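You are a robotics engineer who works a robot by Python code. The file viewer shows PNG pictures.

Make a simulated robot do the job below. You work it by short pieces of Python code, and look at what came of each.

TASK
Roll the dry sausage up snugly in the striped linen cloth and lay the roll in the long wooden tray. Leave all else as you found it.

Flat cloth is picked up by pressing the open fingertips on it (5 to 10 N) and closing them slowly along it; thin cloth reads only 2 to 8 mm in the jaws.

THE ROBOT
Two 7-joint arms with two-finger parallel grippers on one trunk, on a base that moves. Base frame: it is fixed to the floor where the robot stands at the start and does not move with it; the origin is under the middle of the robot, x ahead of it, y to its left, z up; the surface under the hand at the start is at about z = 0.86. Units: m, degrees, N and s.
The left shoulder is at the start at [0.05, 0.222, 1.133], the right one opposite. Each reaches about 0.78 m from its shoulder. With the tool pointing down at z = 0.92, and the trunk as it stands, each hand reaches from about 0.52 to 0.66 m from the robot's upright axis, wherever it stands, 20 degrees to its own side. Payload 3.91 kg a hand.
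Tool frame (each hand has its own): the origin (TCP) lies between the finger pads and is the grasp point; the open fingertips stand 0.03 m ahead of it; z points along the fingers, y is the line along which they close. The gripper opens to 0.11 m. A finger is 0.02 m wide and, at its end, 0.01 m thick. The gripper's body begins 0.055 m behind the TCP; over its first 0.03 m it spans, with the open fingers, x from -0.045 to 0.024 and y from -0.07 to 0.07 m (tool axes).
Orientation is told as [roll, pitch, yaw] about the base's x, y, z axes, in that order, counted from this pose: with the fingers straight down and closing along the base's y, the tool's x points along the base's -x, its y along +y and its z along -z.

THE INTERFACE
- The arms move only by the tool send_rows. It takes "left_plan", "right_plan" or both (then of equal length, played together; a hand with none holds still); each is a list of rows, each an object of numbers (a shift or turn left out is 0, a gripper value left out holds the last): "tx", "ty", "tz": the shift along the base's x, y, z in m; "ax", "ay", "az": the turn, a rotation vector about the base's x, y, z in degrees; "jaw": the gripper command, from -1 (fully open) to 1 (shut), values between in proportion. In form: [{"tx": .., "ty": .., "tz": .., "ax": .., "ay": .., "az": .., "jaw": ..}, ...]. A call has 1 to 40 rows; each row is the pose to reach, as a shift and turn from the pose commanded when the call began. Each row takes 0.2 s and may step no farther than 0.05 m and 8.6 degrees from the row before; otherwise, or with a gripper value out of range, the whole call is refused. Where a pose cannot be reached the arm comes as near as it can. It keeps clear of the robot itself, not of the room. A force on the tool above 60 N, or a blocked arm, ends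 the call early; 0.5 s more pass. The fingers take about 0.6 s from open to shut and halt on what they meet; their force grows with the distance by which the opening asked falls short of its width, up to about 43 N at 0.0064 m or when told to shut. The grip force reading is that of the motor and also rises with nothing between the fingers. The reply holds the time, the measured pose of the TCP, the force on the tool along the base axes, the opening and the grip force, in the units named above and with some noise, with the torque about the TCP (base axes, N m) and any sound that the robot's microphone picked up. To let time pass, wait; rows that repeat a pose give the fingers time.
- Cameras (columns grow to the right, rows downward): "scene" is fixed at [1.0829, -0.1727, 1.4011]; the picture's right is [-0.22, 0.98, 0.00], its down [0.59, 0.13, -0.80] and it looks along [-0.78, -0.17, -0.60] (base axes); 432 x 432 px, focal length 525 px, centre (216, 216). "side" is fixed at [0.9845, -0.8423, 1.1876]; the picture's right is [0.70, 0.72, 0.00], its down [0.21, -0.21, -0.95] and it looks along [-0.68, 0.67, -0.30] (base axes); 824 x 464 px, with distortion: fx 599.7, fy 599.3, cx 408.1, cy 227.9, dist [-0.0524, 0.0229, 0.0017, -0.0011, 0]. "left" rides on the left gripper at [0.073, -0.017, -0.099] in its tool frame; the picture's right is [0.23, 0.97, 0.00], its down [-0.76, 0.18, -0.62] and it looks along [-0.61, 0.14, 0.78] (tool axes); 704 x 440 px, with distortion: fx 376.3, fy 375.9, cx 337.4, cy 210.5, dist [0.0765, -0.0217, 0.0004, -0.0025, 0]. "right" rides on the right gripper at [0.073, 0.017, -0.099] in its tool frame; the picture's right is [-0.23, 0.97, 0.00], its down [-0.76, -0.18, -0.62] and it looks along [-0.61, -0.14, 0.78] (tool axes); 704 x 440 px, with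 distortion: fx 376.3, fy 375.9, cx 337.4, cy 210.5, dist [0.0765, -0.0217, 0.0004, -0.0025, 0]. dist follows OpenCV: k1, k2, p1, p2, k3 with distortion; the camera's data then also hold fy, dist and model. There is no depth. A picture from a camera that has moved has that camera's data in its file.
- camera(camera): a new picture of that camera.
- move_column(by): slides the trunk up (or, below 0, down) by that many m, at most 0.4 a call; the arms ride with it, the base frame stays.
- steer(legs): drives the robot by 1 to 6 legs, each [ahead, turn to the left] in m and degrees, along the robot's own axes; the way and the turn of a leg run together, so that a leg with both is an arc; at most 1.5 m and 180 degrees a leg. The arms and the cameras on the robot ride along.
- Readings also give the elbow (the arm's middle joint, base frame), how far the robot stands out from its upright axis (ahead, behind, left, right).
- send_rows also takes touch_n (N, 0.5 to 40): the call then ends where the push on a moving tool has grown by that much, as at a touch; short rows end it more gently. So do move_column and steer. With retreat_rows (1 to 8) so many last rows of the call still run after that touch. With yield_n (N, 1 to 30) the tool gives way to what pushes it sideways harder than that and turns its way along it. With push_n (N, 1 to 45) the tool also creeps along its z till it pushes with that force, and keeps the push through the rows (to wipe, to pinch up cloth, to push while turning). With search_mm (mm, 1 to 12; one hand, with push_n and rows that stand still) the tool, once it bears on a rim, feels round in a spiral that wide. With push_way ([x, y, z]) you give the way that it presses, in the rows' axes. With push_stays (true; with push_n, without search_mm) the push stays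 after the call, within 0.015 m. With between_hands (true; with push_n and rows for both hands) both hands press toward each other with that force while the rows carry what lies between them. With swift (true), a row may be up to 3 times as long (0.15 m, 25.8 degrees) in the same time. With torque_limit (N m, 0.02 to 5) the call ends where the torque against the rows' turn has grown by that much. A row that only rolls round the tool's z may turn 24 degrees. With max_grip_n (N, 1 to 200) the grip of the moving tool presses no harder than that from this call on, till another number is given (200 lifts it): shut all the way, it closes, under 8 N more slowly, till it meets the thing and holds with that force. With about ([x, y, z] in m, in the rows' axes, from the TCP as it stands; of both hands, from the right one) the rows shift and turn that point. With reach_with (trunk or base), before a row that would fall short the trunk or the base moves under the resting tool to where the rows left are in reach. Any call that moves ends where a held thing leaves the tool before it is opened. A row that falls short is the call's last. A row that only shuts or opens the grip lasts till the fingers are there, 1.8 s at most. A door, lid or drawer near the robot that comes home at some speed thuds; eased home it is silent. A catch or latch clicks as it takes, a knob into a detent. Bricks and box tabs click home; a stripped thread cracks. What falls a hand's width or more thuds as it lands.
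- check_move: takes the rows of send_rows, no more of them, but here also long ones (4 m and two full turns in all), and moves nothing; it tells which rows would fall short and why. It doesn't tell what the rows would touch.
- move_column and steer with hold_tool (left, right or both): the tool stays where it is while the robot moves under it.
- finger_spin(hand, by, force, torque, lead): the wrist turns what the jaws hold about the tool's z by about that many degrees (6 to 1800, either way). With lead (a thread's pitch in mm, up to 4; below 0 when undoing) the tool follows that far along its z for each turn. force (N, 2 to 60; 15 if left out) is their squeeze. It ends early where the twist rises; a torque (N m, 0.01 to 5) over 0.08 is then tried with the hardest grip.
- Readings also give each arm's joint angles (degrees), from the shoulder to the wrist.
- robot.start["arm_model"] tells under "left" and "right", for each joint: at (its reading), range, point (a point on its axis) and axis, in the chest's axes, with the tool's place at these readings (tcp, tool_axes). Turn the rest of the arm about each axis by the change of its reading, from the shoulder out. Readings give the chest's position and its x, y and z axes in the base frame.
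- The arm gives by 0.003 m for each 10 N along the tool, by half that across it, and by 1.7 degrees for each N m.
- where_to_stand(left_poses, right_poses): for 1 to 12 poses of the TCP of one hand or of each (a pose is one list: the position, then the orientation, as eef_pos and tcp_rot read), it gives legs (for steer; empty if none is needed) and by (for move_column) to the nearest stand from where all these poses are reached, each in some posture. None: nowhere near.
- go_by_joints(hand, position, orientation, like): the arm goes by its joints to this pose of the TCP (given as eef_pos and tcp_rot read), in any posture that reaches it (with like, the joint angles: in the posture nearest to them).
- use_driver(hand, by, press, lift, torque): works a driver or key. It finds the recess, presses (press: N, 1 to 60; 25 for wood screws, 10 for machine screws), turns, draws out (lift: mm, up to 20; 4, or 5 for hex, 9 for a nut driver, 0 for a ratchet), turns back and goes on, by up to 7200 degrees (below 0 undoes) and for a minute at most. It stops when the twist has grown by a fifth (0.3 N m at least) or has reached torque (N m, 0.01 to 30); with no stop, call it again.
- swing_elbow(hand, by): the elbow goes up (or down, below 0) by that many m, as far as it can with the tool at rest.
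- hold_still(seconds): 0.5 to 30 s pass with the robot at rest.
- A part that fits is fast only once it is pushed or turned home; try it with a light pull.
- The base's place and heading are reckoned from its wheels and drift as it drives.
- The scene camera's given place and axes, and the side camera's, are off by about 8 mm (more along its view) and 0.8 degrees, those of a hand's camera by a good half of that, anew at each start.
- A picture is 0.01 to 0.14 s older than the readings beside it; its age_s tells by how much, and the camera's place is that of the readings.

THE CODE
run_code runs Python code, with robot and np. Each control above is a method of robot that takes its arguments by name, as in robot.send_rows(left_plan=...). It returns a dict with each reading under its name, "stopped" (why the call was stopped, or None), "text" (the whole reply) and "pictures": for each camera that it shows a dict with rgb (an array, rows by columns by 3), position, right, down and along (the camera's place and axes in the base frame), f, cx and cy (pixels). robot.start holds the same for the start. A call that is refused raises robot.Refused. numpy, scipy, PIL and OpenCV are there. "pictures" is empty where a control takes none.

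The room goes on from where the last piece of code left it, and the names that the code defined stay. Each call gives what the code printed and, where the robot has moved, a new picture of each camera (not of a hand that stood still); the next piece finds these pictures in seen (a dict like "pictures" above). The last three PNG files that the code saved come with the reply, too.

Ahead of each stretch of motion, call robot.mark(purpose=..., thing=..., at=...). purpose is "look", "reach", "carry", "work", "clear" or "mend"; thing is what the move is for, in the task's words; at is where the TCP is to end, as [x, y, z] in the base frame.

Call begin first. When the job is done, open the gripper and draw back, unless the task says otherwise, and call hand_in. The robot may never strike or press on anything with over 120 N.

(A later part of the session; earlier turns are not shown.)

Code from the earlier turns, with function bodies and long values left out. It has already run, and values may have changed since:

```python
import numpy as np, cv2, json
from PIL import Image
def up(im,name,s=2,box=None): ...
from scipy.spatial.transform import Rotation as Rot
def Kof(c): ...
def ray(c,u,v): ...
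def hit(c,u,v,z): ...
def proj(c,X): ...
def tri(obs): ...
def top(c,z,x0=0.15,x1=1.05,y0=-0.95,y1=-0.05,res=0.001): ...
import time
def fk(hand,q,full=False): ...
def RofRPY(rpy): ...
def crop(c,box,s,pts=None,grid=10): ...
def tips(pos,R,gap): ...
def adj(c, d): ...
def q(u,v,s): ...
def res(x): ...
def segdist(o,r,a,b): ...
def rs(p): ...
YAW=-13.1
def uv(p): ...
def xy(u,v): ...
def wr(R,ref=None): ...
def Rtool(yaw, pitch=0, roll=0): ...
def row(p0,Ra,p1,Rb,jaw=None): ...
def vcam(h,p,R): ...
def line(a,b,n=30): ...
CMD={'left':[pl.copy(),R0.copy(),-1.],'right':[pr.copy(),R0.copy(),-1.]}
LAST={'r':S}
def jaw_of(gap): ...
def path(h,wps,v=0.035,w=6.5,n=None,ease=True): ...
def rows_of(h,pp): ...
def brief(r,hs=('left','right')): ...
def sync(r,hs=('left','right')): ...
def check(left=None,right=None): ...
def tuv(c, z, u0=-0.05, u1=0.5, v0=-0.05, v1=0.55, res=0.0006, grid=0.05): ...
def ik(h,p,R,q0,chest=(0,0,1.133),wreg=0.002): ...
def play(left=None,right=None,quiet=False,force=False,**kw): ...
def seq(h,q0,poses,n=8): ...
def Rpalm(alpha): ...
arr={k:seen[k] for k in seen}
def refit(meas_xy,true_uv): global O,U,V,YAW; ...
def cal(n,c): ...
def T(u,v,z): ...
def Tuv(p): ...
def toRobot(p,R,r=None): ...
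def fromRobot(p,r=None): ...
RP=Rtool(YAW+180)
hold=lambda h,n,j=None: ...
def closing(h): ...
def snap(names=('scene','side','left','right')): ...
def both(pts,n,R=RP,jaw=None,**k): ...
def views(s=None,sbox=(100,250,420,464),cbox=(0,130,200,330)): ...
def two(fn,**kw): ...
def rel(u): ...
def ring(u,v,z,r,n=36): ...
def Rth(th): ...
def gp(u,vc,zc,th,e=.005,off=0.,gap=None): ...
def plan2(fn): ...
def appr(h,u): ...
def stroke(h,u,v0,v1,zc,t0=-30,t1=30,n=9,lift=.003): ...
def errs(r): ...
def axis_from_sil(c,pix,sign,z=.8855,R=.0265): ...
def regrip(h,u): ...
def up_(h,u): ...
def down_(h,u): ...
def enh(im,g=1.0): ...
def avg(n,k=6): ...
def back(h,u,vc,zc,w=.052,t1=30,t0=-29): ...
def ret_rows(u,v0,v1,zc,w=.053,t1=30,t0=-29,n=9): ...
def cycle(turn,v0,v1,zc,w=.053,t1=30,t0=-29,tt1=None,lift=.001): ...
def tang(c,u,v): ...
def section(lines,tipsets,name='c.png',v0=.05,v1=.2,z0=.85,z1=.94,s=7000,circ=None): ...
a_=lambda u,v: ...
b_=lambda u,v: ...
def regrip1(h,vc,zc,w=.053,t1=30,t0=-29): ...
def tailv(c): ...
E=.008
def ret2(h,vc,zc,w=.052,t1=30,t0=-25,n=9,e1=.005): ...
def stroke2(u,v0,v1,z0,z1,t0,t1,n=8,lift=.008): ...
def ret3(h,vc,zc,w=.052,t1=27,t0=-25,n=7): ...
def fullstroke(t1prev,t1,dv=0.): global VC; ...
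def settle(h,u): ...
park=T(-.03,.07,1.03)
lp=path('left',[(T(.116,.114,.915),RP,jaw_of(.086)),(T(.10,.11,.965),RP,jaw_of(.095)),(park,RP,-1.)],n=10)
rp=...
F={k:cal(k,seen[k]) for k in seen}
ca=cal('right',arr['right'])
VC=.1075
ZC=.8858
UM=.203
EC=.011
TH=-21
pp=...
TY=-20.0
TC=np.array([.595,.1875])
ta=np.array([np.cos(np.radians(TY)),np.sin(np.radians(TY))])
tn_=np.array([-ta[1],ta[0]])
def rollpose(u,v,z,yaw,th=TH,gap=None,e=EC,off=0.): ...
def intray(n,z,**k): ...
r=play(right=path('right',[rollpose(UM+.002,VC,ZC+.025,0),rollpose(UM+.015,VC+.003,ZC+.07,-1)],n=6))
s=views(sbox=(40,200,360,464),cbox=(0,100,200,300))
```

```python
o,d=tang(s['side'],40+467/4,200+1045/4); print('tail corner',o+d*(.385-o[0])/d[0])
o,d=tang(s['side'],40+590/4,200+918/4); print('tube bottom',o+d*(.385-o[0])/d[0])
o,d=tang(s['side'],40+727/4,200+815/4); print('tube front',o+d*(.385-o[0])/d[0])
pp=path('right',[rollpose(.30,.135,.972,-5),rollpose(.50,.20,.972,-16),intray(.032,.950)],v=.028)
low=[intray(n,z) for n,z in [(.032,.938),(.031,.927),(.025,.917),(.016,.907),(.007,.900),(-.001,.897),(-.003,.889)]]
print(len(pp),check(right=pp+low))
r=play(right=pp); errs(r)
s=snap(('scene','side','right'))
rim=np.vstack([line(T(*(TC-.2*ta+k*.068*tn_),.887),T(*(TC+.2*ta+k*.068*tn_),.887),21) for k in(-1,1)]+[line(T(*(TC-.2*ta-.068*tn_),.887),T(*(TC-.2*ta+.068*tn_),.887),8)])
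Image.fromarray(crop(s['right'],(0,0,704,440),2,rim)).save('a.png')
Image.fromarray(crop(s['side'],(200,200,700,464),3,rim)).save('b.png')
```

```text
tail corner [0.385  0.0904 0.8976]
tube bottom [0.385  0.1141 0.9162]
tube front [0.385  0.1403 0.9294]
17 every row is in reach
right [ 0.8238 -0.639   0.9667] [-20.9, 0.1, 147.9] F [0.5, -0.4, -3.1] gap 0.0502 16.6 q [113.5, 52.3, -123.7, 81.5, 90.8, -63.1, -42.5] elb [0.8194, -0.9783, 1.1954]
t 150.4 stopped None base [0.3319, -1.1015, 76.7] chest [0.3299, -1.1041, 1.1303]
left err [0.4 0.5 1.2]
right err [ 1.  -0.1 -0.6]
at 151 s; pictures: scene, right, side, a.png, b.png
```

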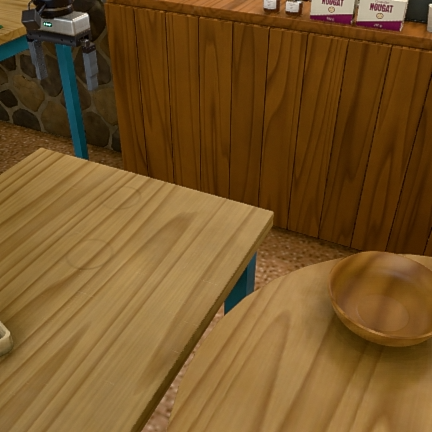

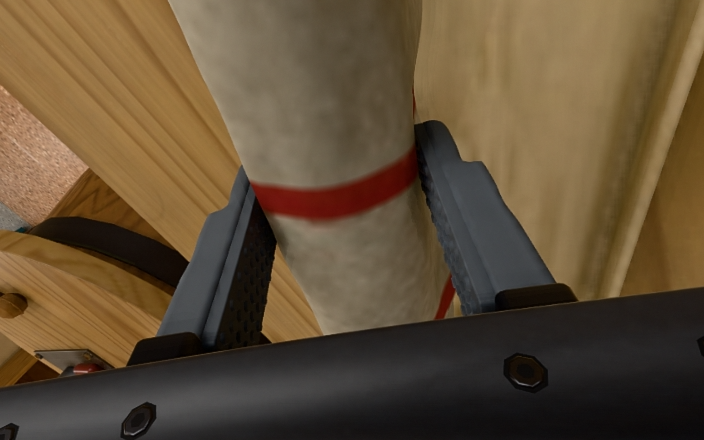

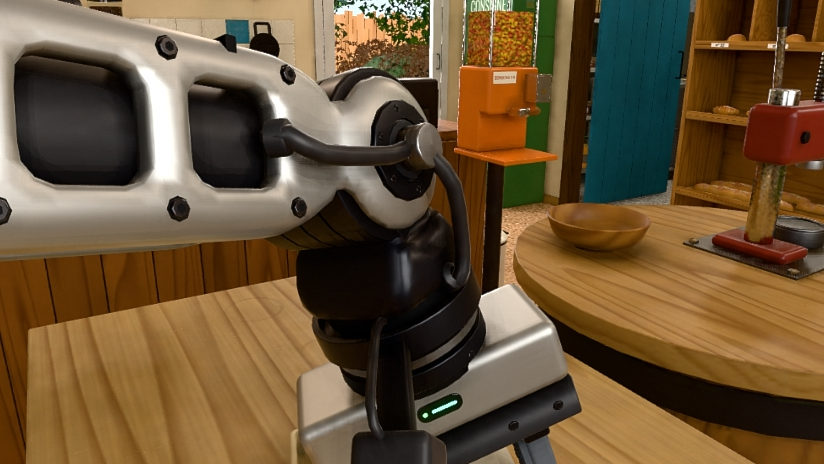

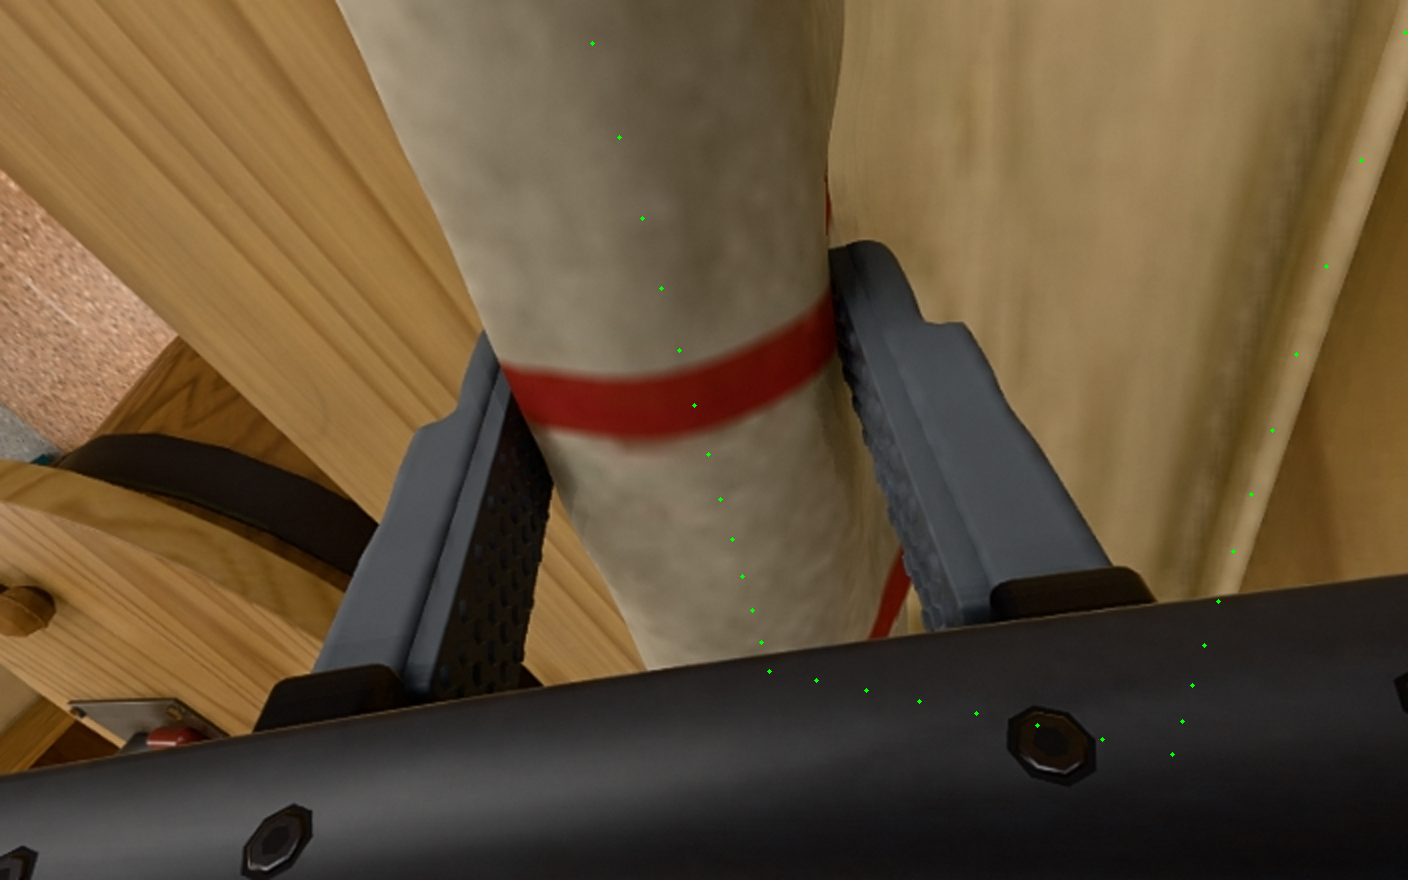

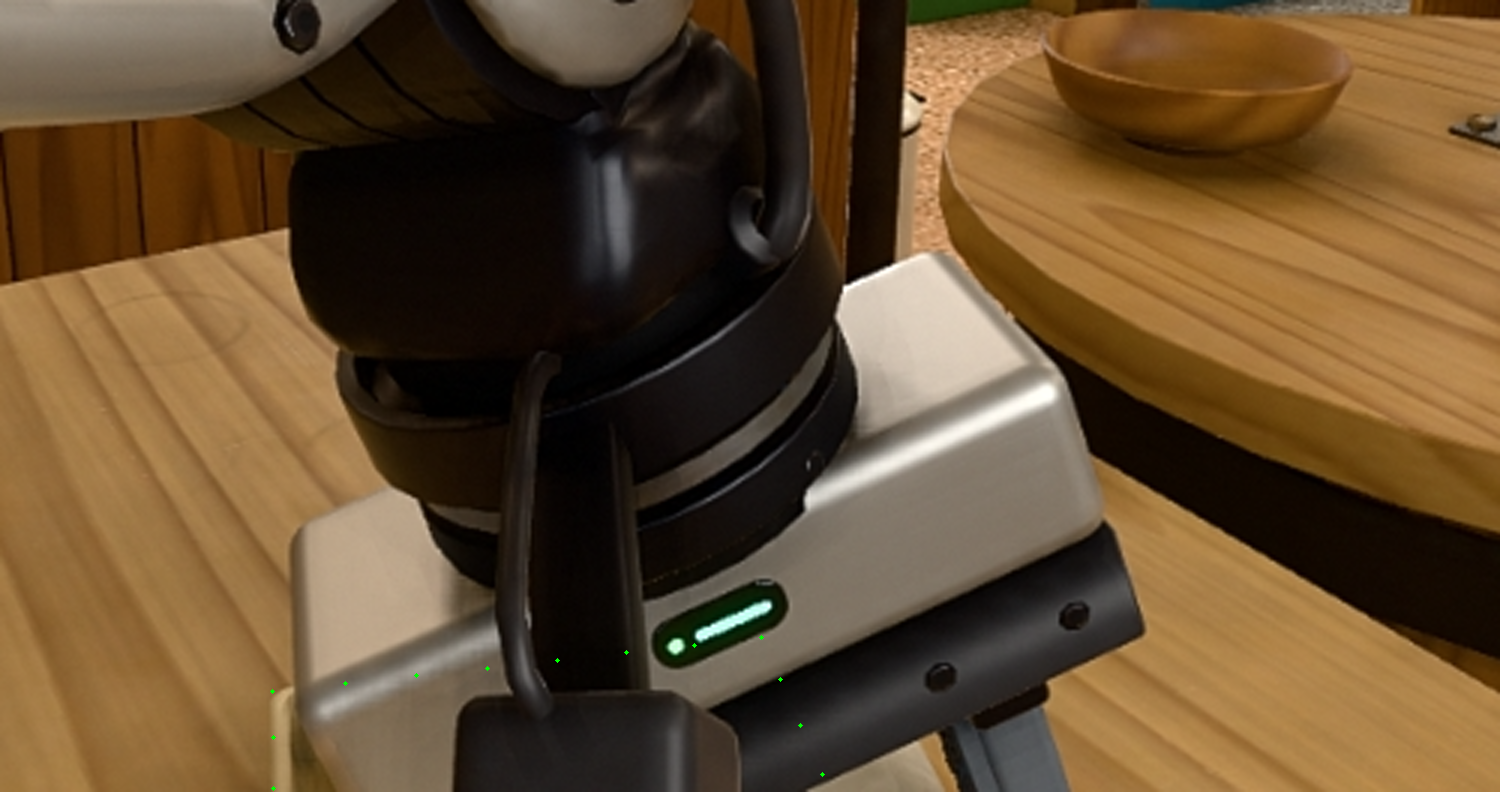

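```python
low=[intray(n,z) for n,z in [(.032,.940),(.032,.930),(.028,.921),(.020,.913),(.011,.906),(.003,.901),(-.002,.898)]]
r=play(right=low); errs(r)
r=play(right=[intray(-.003,z) for z in (.896,.894,.892,.890,.888,.886)],touch_n=3.5)
print(Tuv(r['right_eef_pos']),Tuv(intray(-.003,.891)[0]))
```

```text
right [ 0.8061 -0.668   0.9133] [-21.1, 0.2, 147.9] F [-0.4, 0.5, -2.9] gap 0.0502 16.5 q [107.8, 57.1, -122.6, 91.7, 80.9, -59.7, -33.2] elb [0.8313, -0.9943, 1.1722]
t 152.4 stopped None base [0.3319, -1.1015, 76.7] chest [0.3299, -1.1042, 1.1307]
left err [0.5 0.6 1.3]
right err [ 1.3 -0.2 -2. ]
right [ 0.8054 -0.6691  0.9082] [-21.1, 0.2, 147.9] F [0.1, 1.0, -2.1] gap 0.0502 16.6 q [107.1, 57.2, -122.6, 91.8, 80.4, -59.2, -32.9] elb [0.8284, -0.9966, 1.1715]
t 154.3 stopped stopped in row 6 (right hand): the force on the tool changed by as much as was asked; the commanded pose now lies on the row's line, as far along as the tool got base [0.3319, -1.1015, 76.7] chest [0.3299, -1.1041, 1.1307]
[0.5929 0.1779 0.9082] [0.5917 0.1785 0.9083]
at 154 s; pictures: scene, right, side
```

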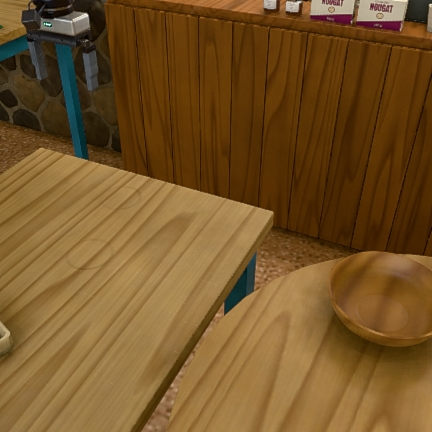

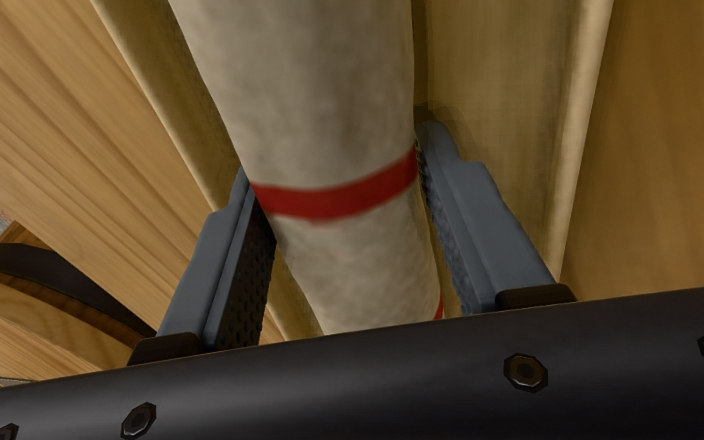

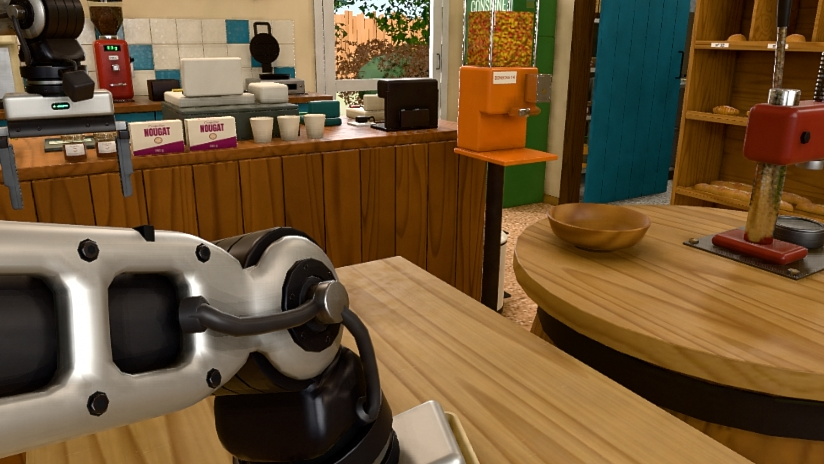

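```python
fin=T(*(TC-.105*tn_+.0*ta),1.07); Rf=Rtool(YAW+90+TY)
robot.mark(purpose='clear',thing='the roll',at=list(map(float,fin)))
n0=-.0035
pp=[intray(n0,.8903,gap=.055),intray(n0,.8905,gap=.062,off=.001),intray(n0,.891,gap=.068,off=.003,e=.007),intray(n0,.891,gap=.074,off=.004,e=-.005),intray(n0,.891,gap=.078,off=.004,e=-.025)]
sv=list(CMD['right']); CMD['right']=list(pp[-1])
a=intray(n0,.891,gap=.09,off=.004,e=-.065)
pp+=path('right',[a,(fin,Rf,-1.)],v=.03,w=7); CMD['right']=sv
r=play(right=pp)
time.sleep(1.0)
s=snap(('scene','side','right'))
Image.fromarray(crop(s['right'],(0,0,704,380),2)).save('a.png')
Image.fromarray(crop(s['side'],(250,360,520,464),5)).save('b.png')
```

```text
right [ 0.7534 -0.7493  1.071 ] [0.0, -0.2, 57.5] F [0.7, -0.2, -0.7] gap 0.1083 0.1 q [127.6, 58.9, -116.1, 94.6, 108.9, -95.4, 51.4] elb [0.8287, -1.0276, 1.2296]
t 159.1 stopped None base [0.3319, -1.1015, 76.7] chest [0.3297, -1.1043, 1.1307]
at 159 s; pictures: scene, right, side, a.png, b.png
```

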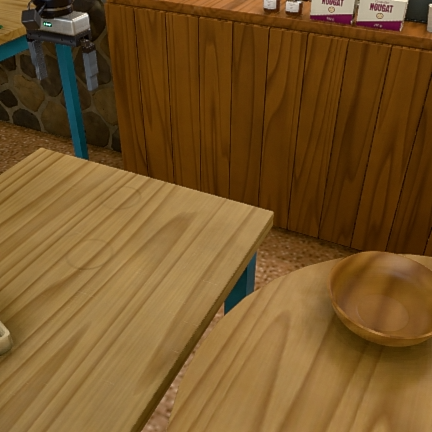

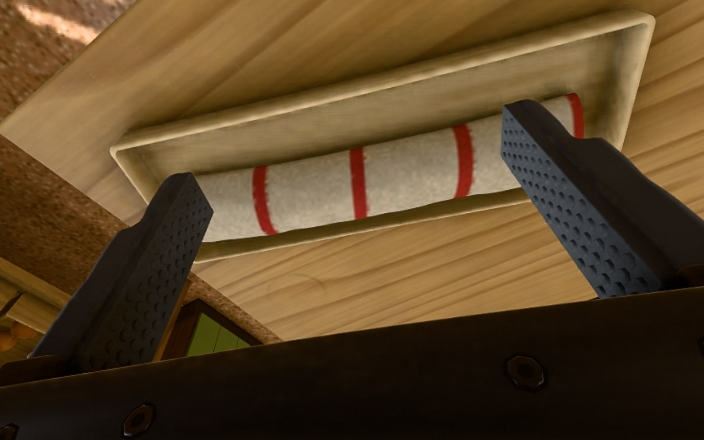

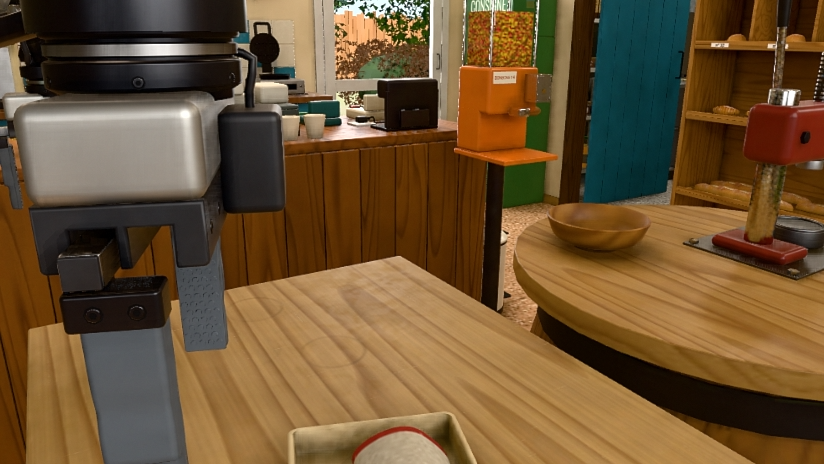

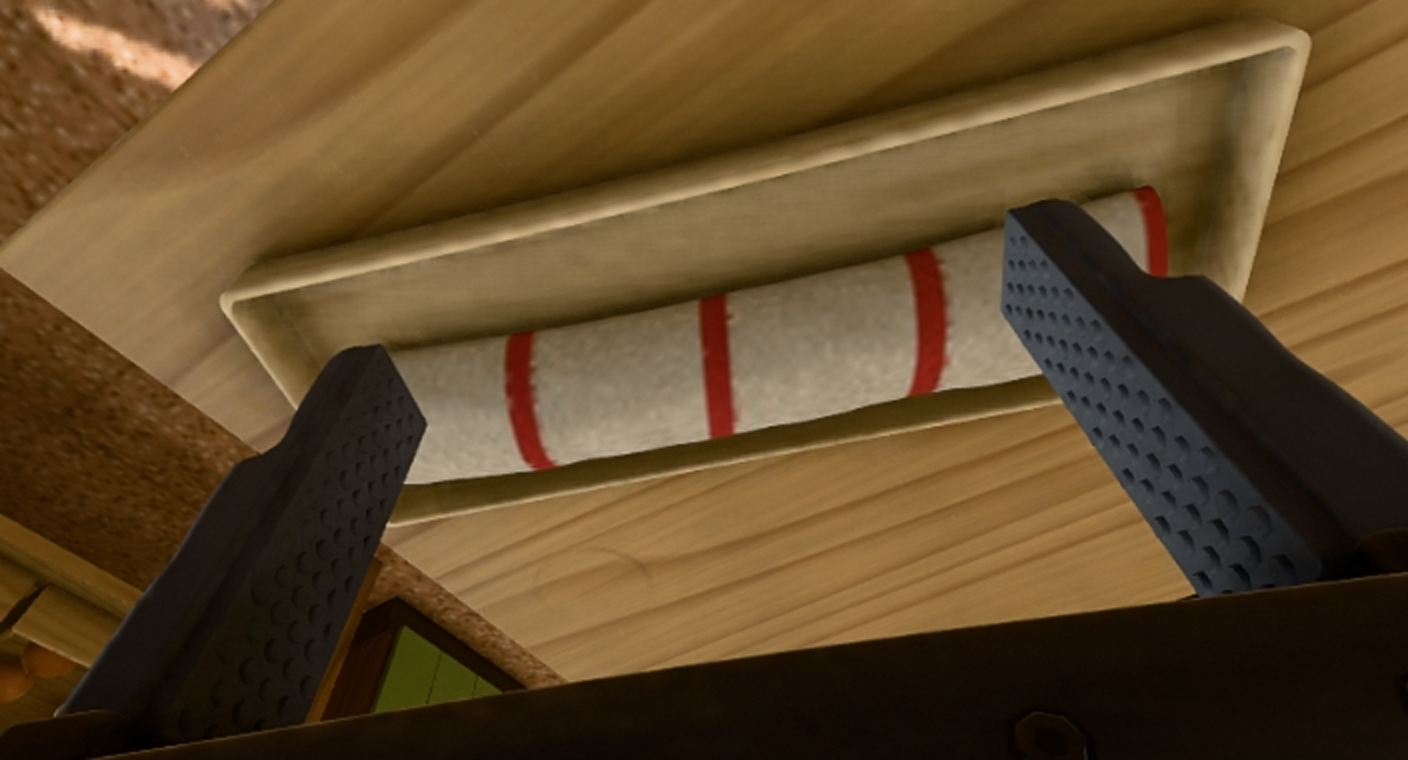

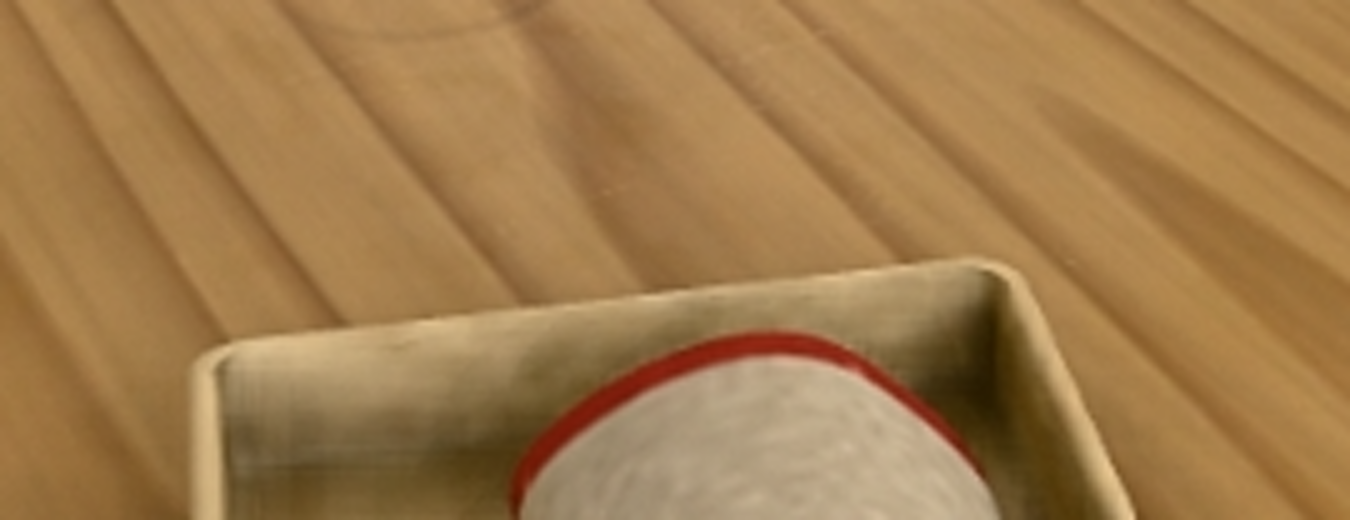

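```python
c0=s['right']; r=robot.hold_still(seconds=3); c1=snap(('right',))['right']
print('change',np.abs(cv2.blur(c0['rgb'],(5,5)).astype(int)-cv2.blur(c1['rgb'],(5,5)))[80:260,190:500].max())
Image.fromarray(tuv(c1,.888,u0=.35,u1=.85,v0=.02,v1=.36,res=.0004,grid=.02)).save('a.png')
for a,b in [((260,167),(272,234)),((357,148),(361,218)),((460,125),(462,197))]:
    ra,rb=ray(c1,*a),ray(c1,*b); m=(ra+rb)/np.linalg.norm(ra+rb); dist=(.889-c1['position'][2])/m[2]
    print('diameter',round(2*dist*np.sin(np.arccos(ra@rb)/2),4),'centre',Tuv(c1['position']+m*dist))
brief(r)
```

```text
change 26
diameter 0.0607 centre [0.686  0.1625 0.889 ]
diameter 0.0606 centre [0.6068 0.1927 0.889 ]
diameter 0.0591 centre [0.5251 0.2213 0.889 ]
left [ 0.174  -0.6453  1.0313] [0.0, 0.1, 168.0] F [0.2, -1.3, -0.5] gap 0.1098 0.0 q [126.8, 55.3, -118.8, 108.6, -70.1, 86.1, -41.4] elb [-0.0706, -0.8009, 1.2345]
right [ 0.7535 -0.7491  1.0709] [-0.2, -0.3, 57.8] F [0.0, -0.4, 0.5] gap 0.1083 0.1 q [127.6, 58.9, -116.1, 94.6, 108.8, -95.3, 51.3] elb [0.8283, -1.0273, 1.2302]
t 162.1 stopped None base [0.3319, -1.1015, 76.7] chest [0.3297, -1.1043, 1.1307]
at 162 s; pictures: scene, side, a.png
```

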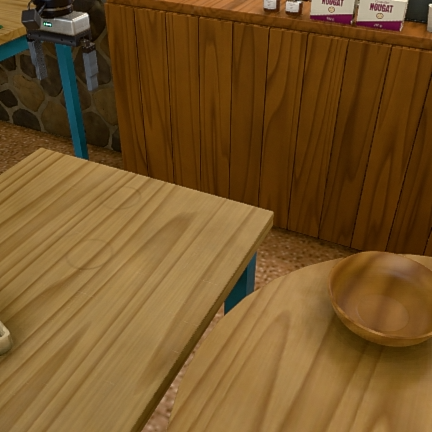

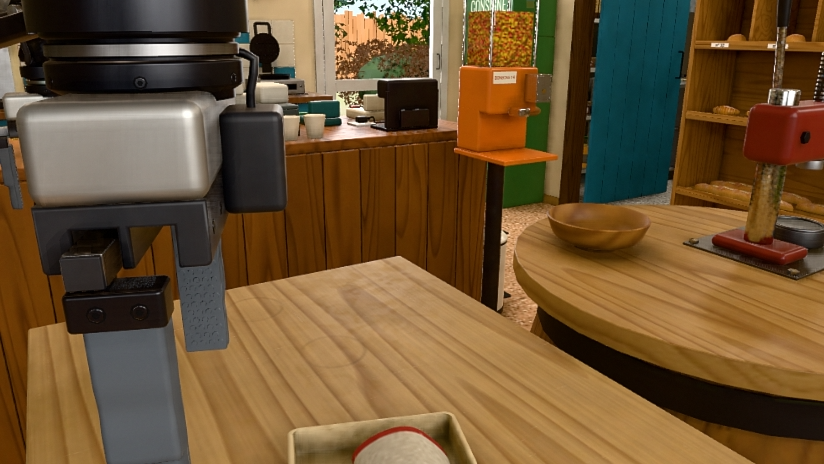

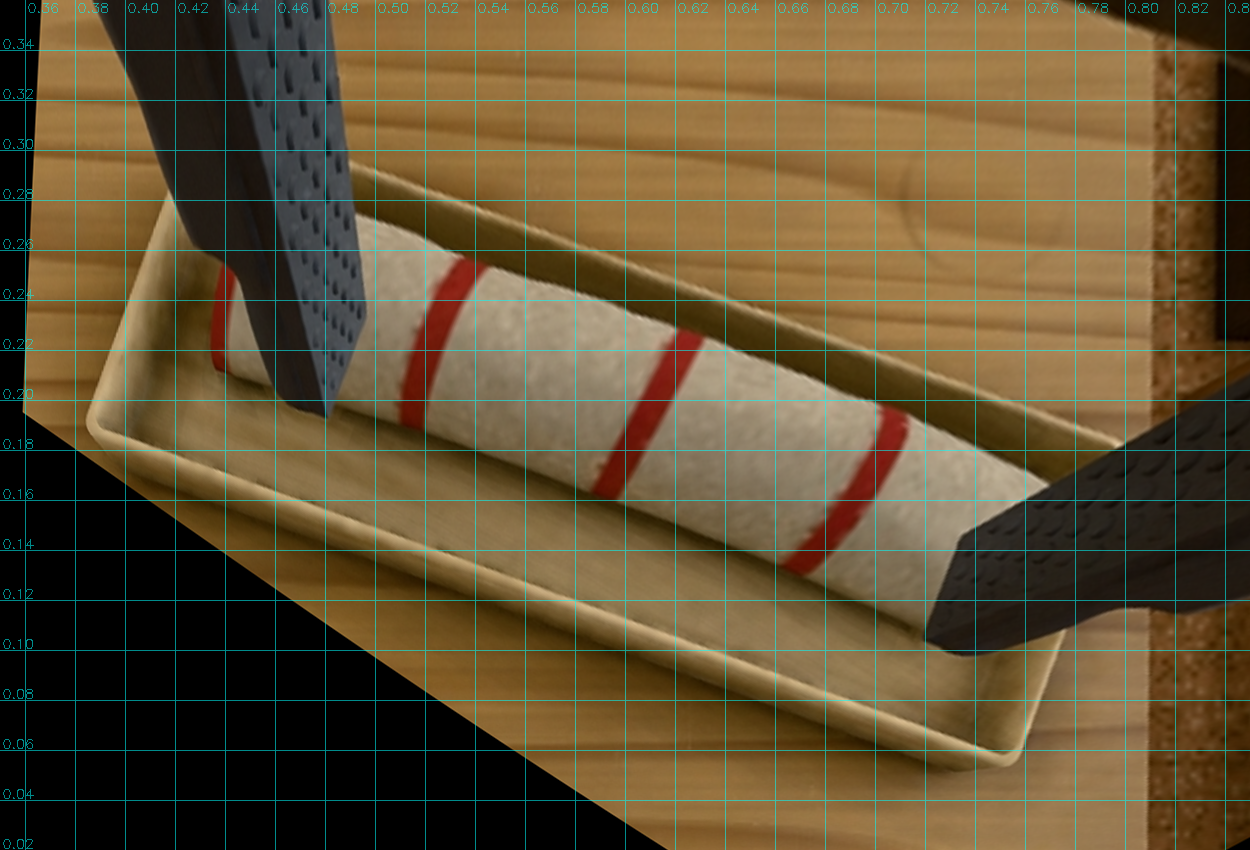

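Request:
hand_in()

```text
Handed in.
```

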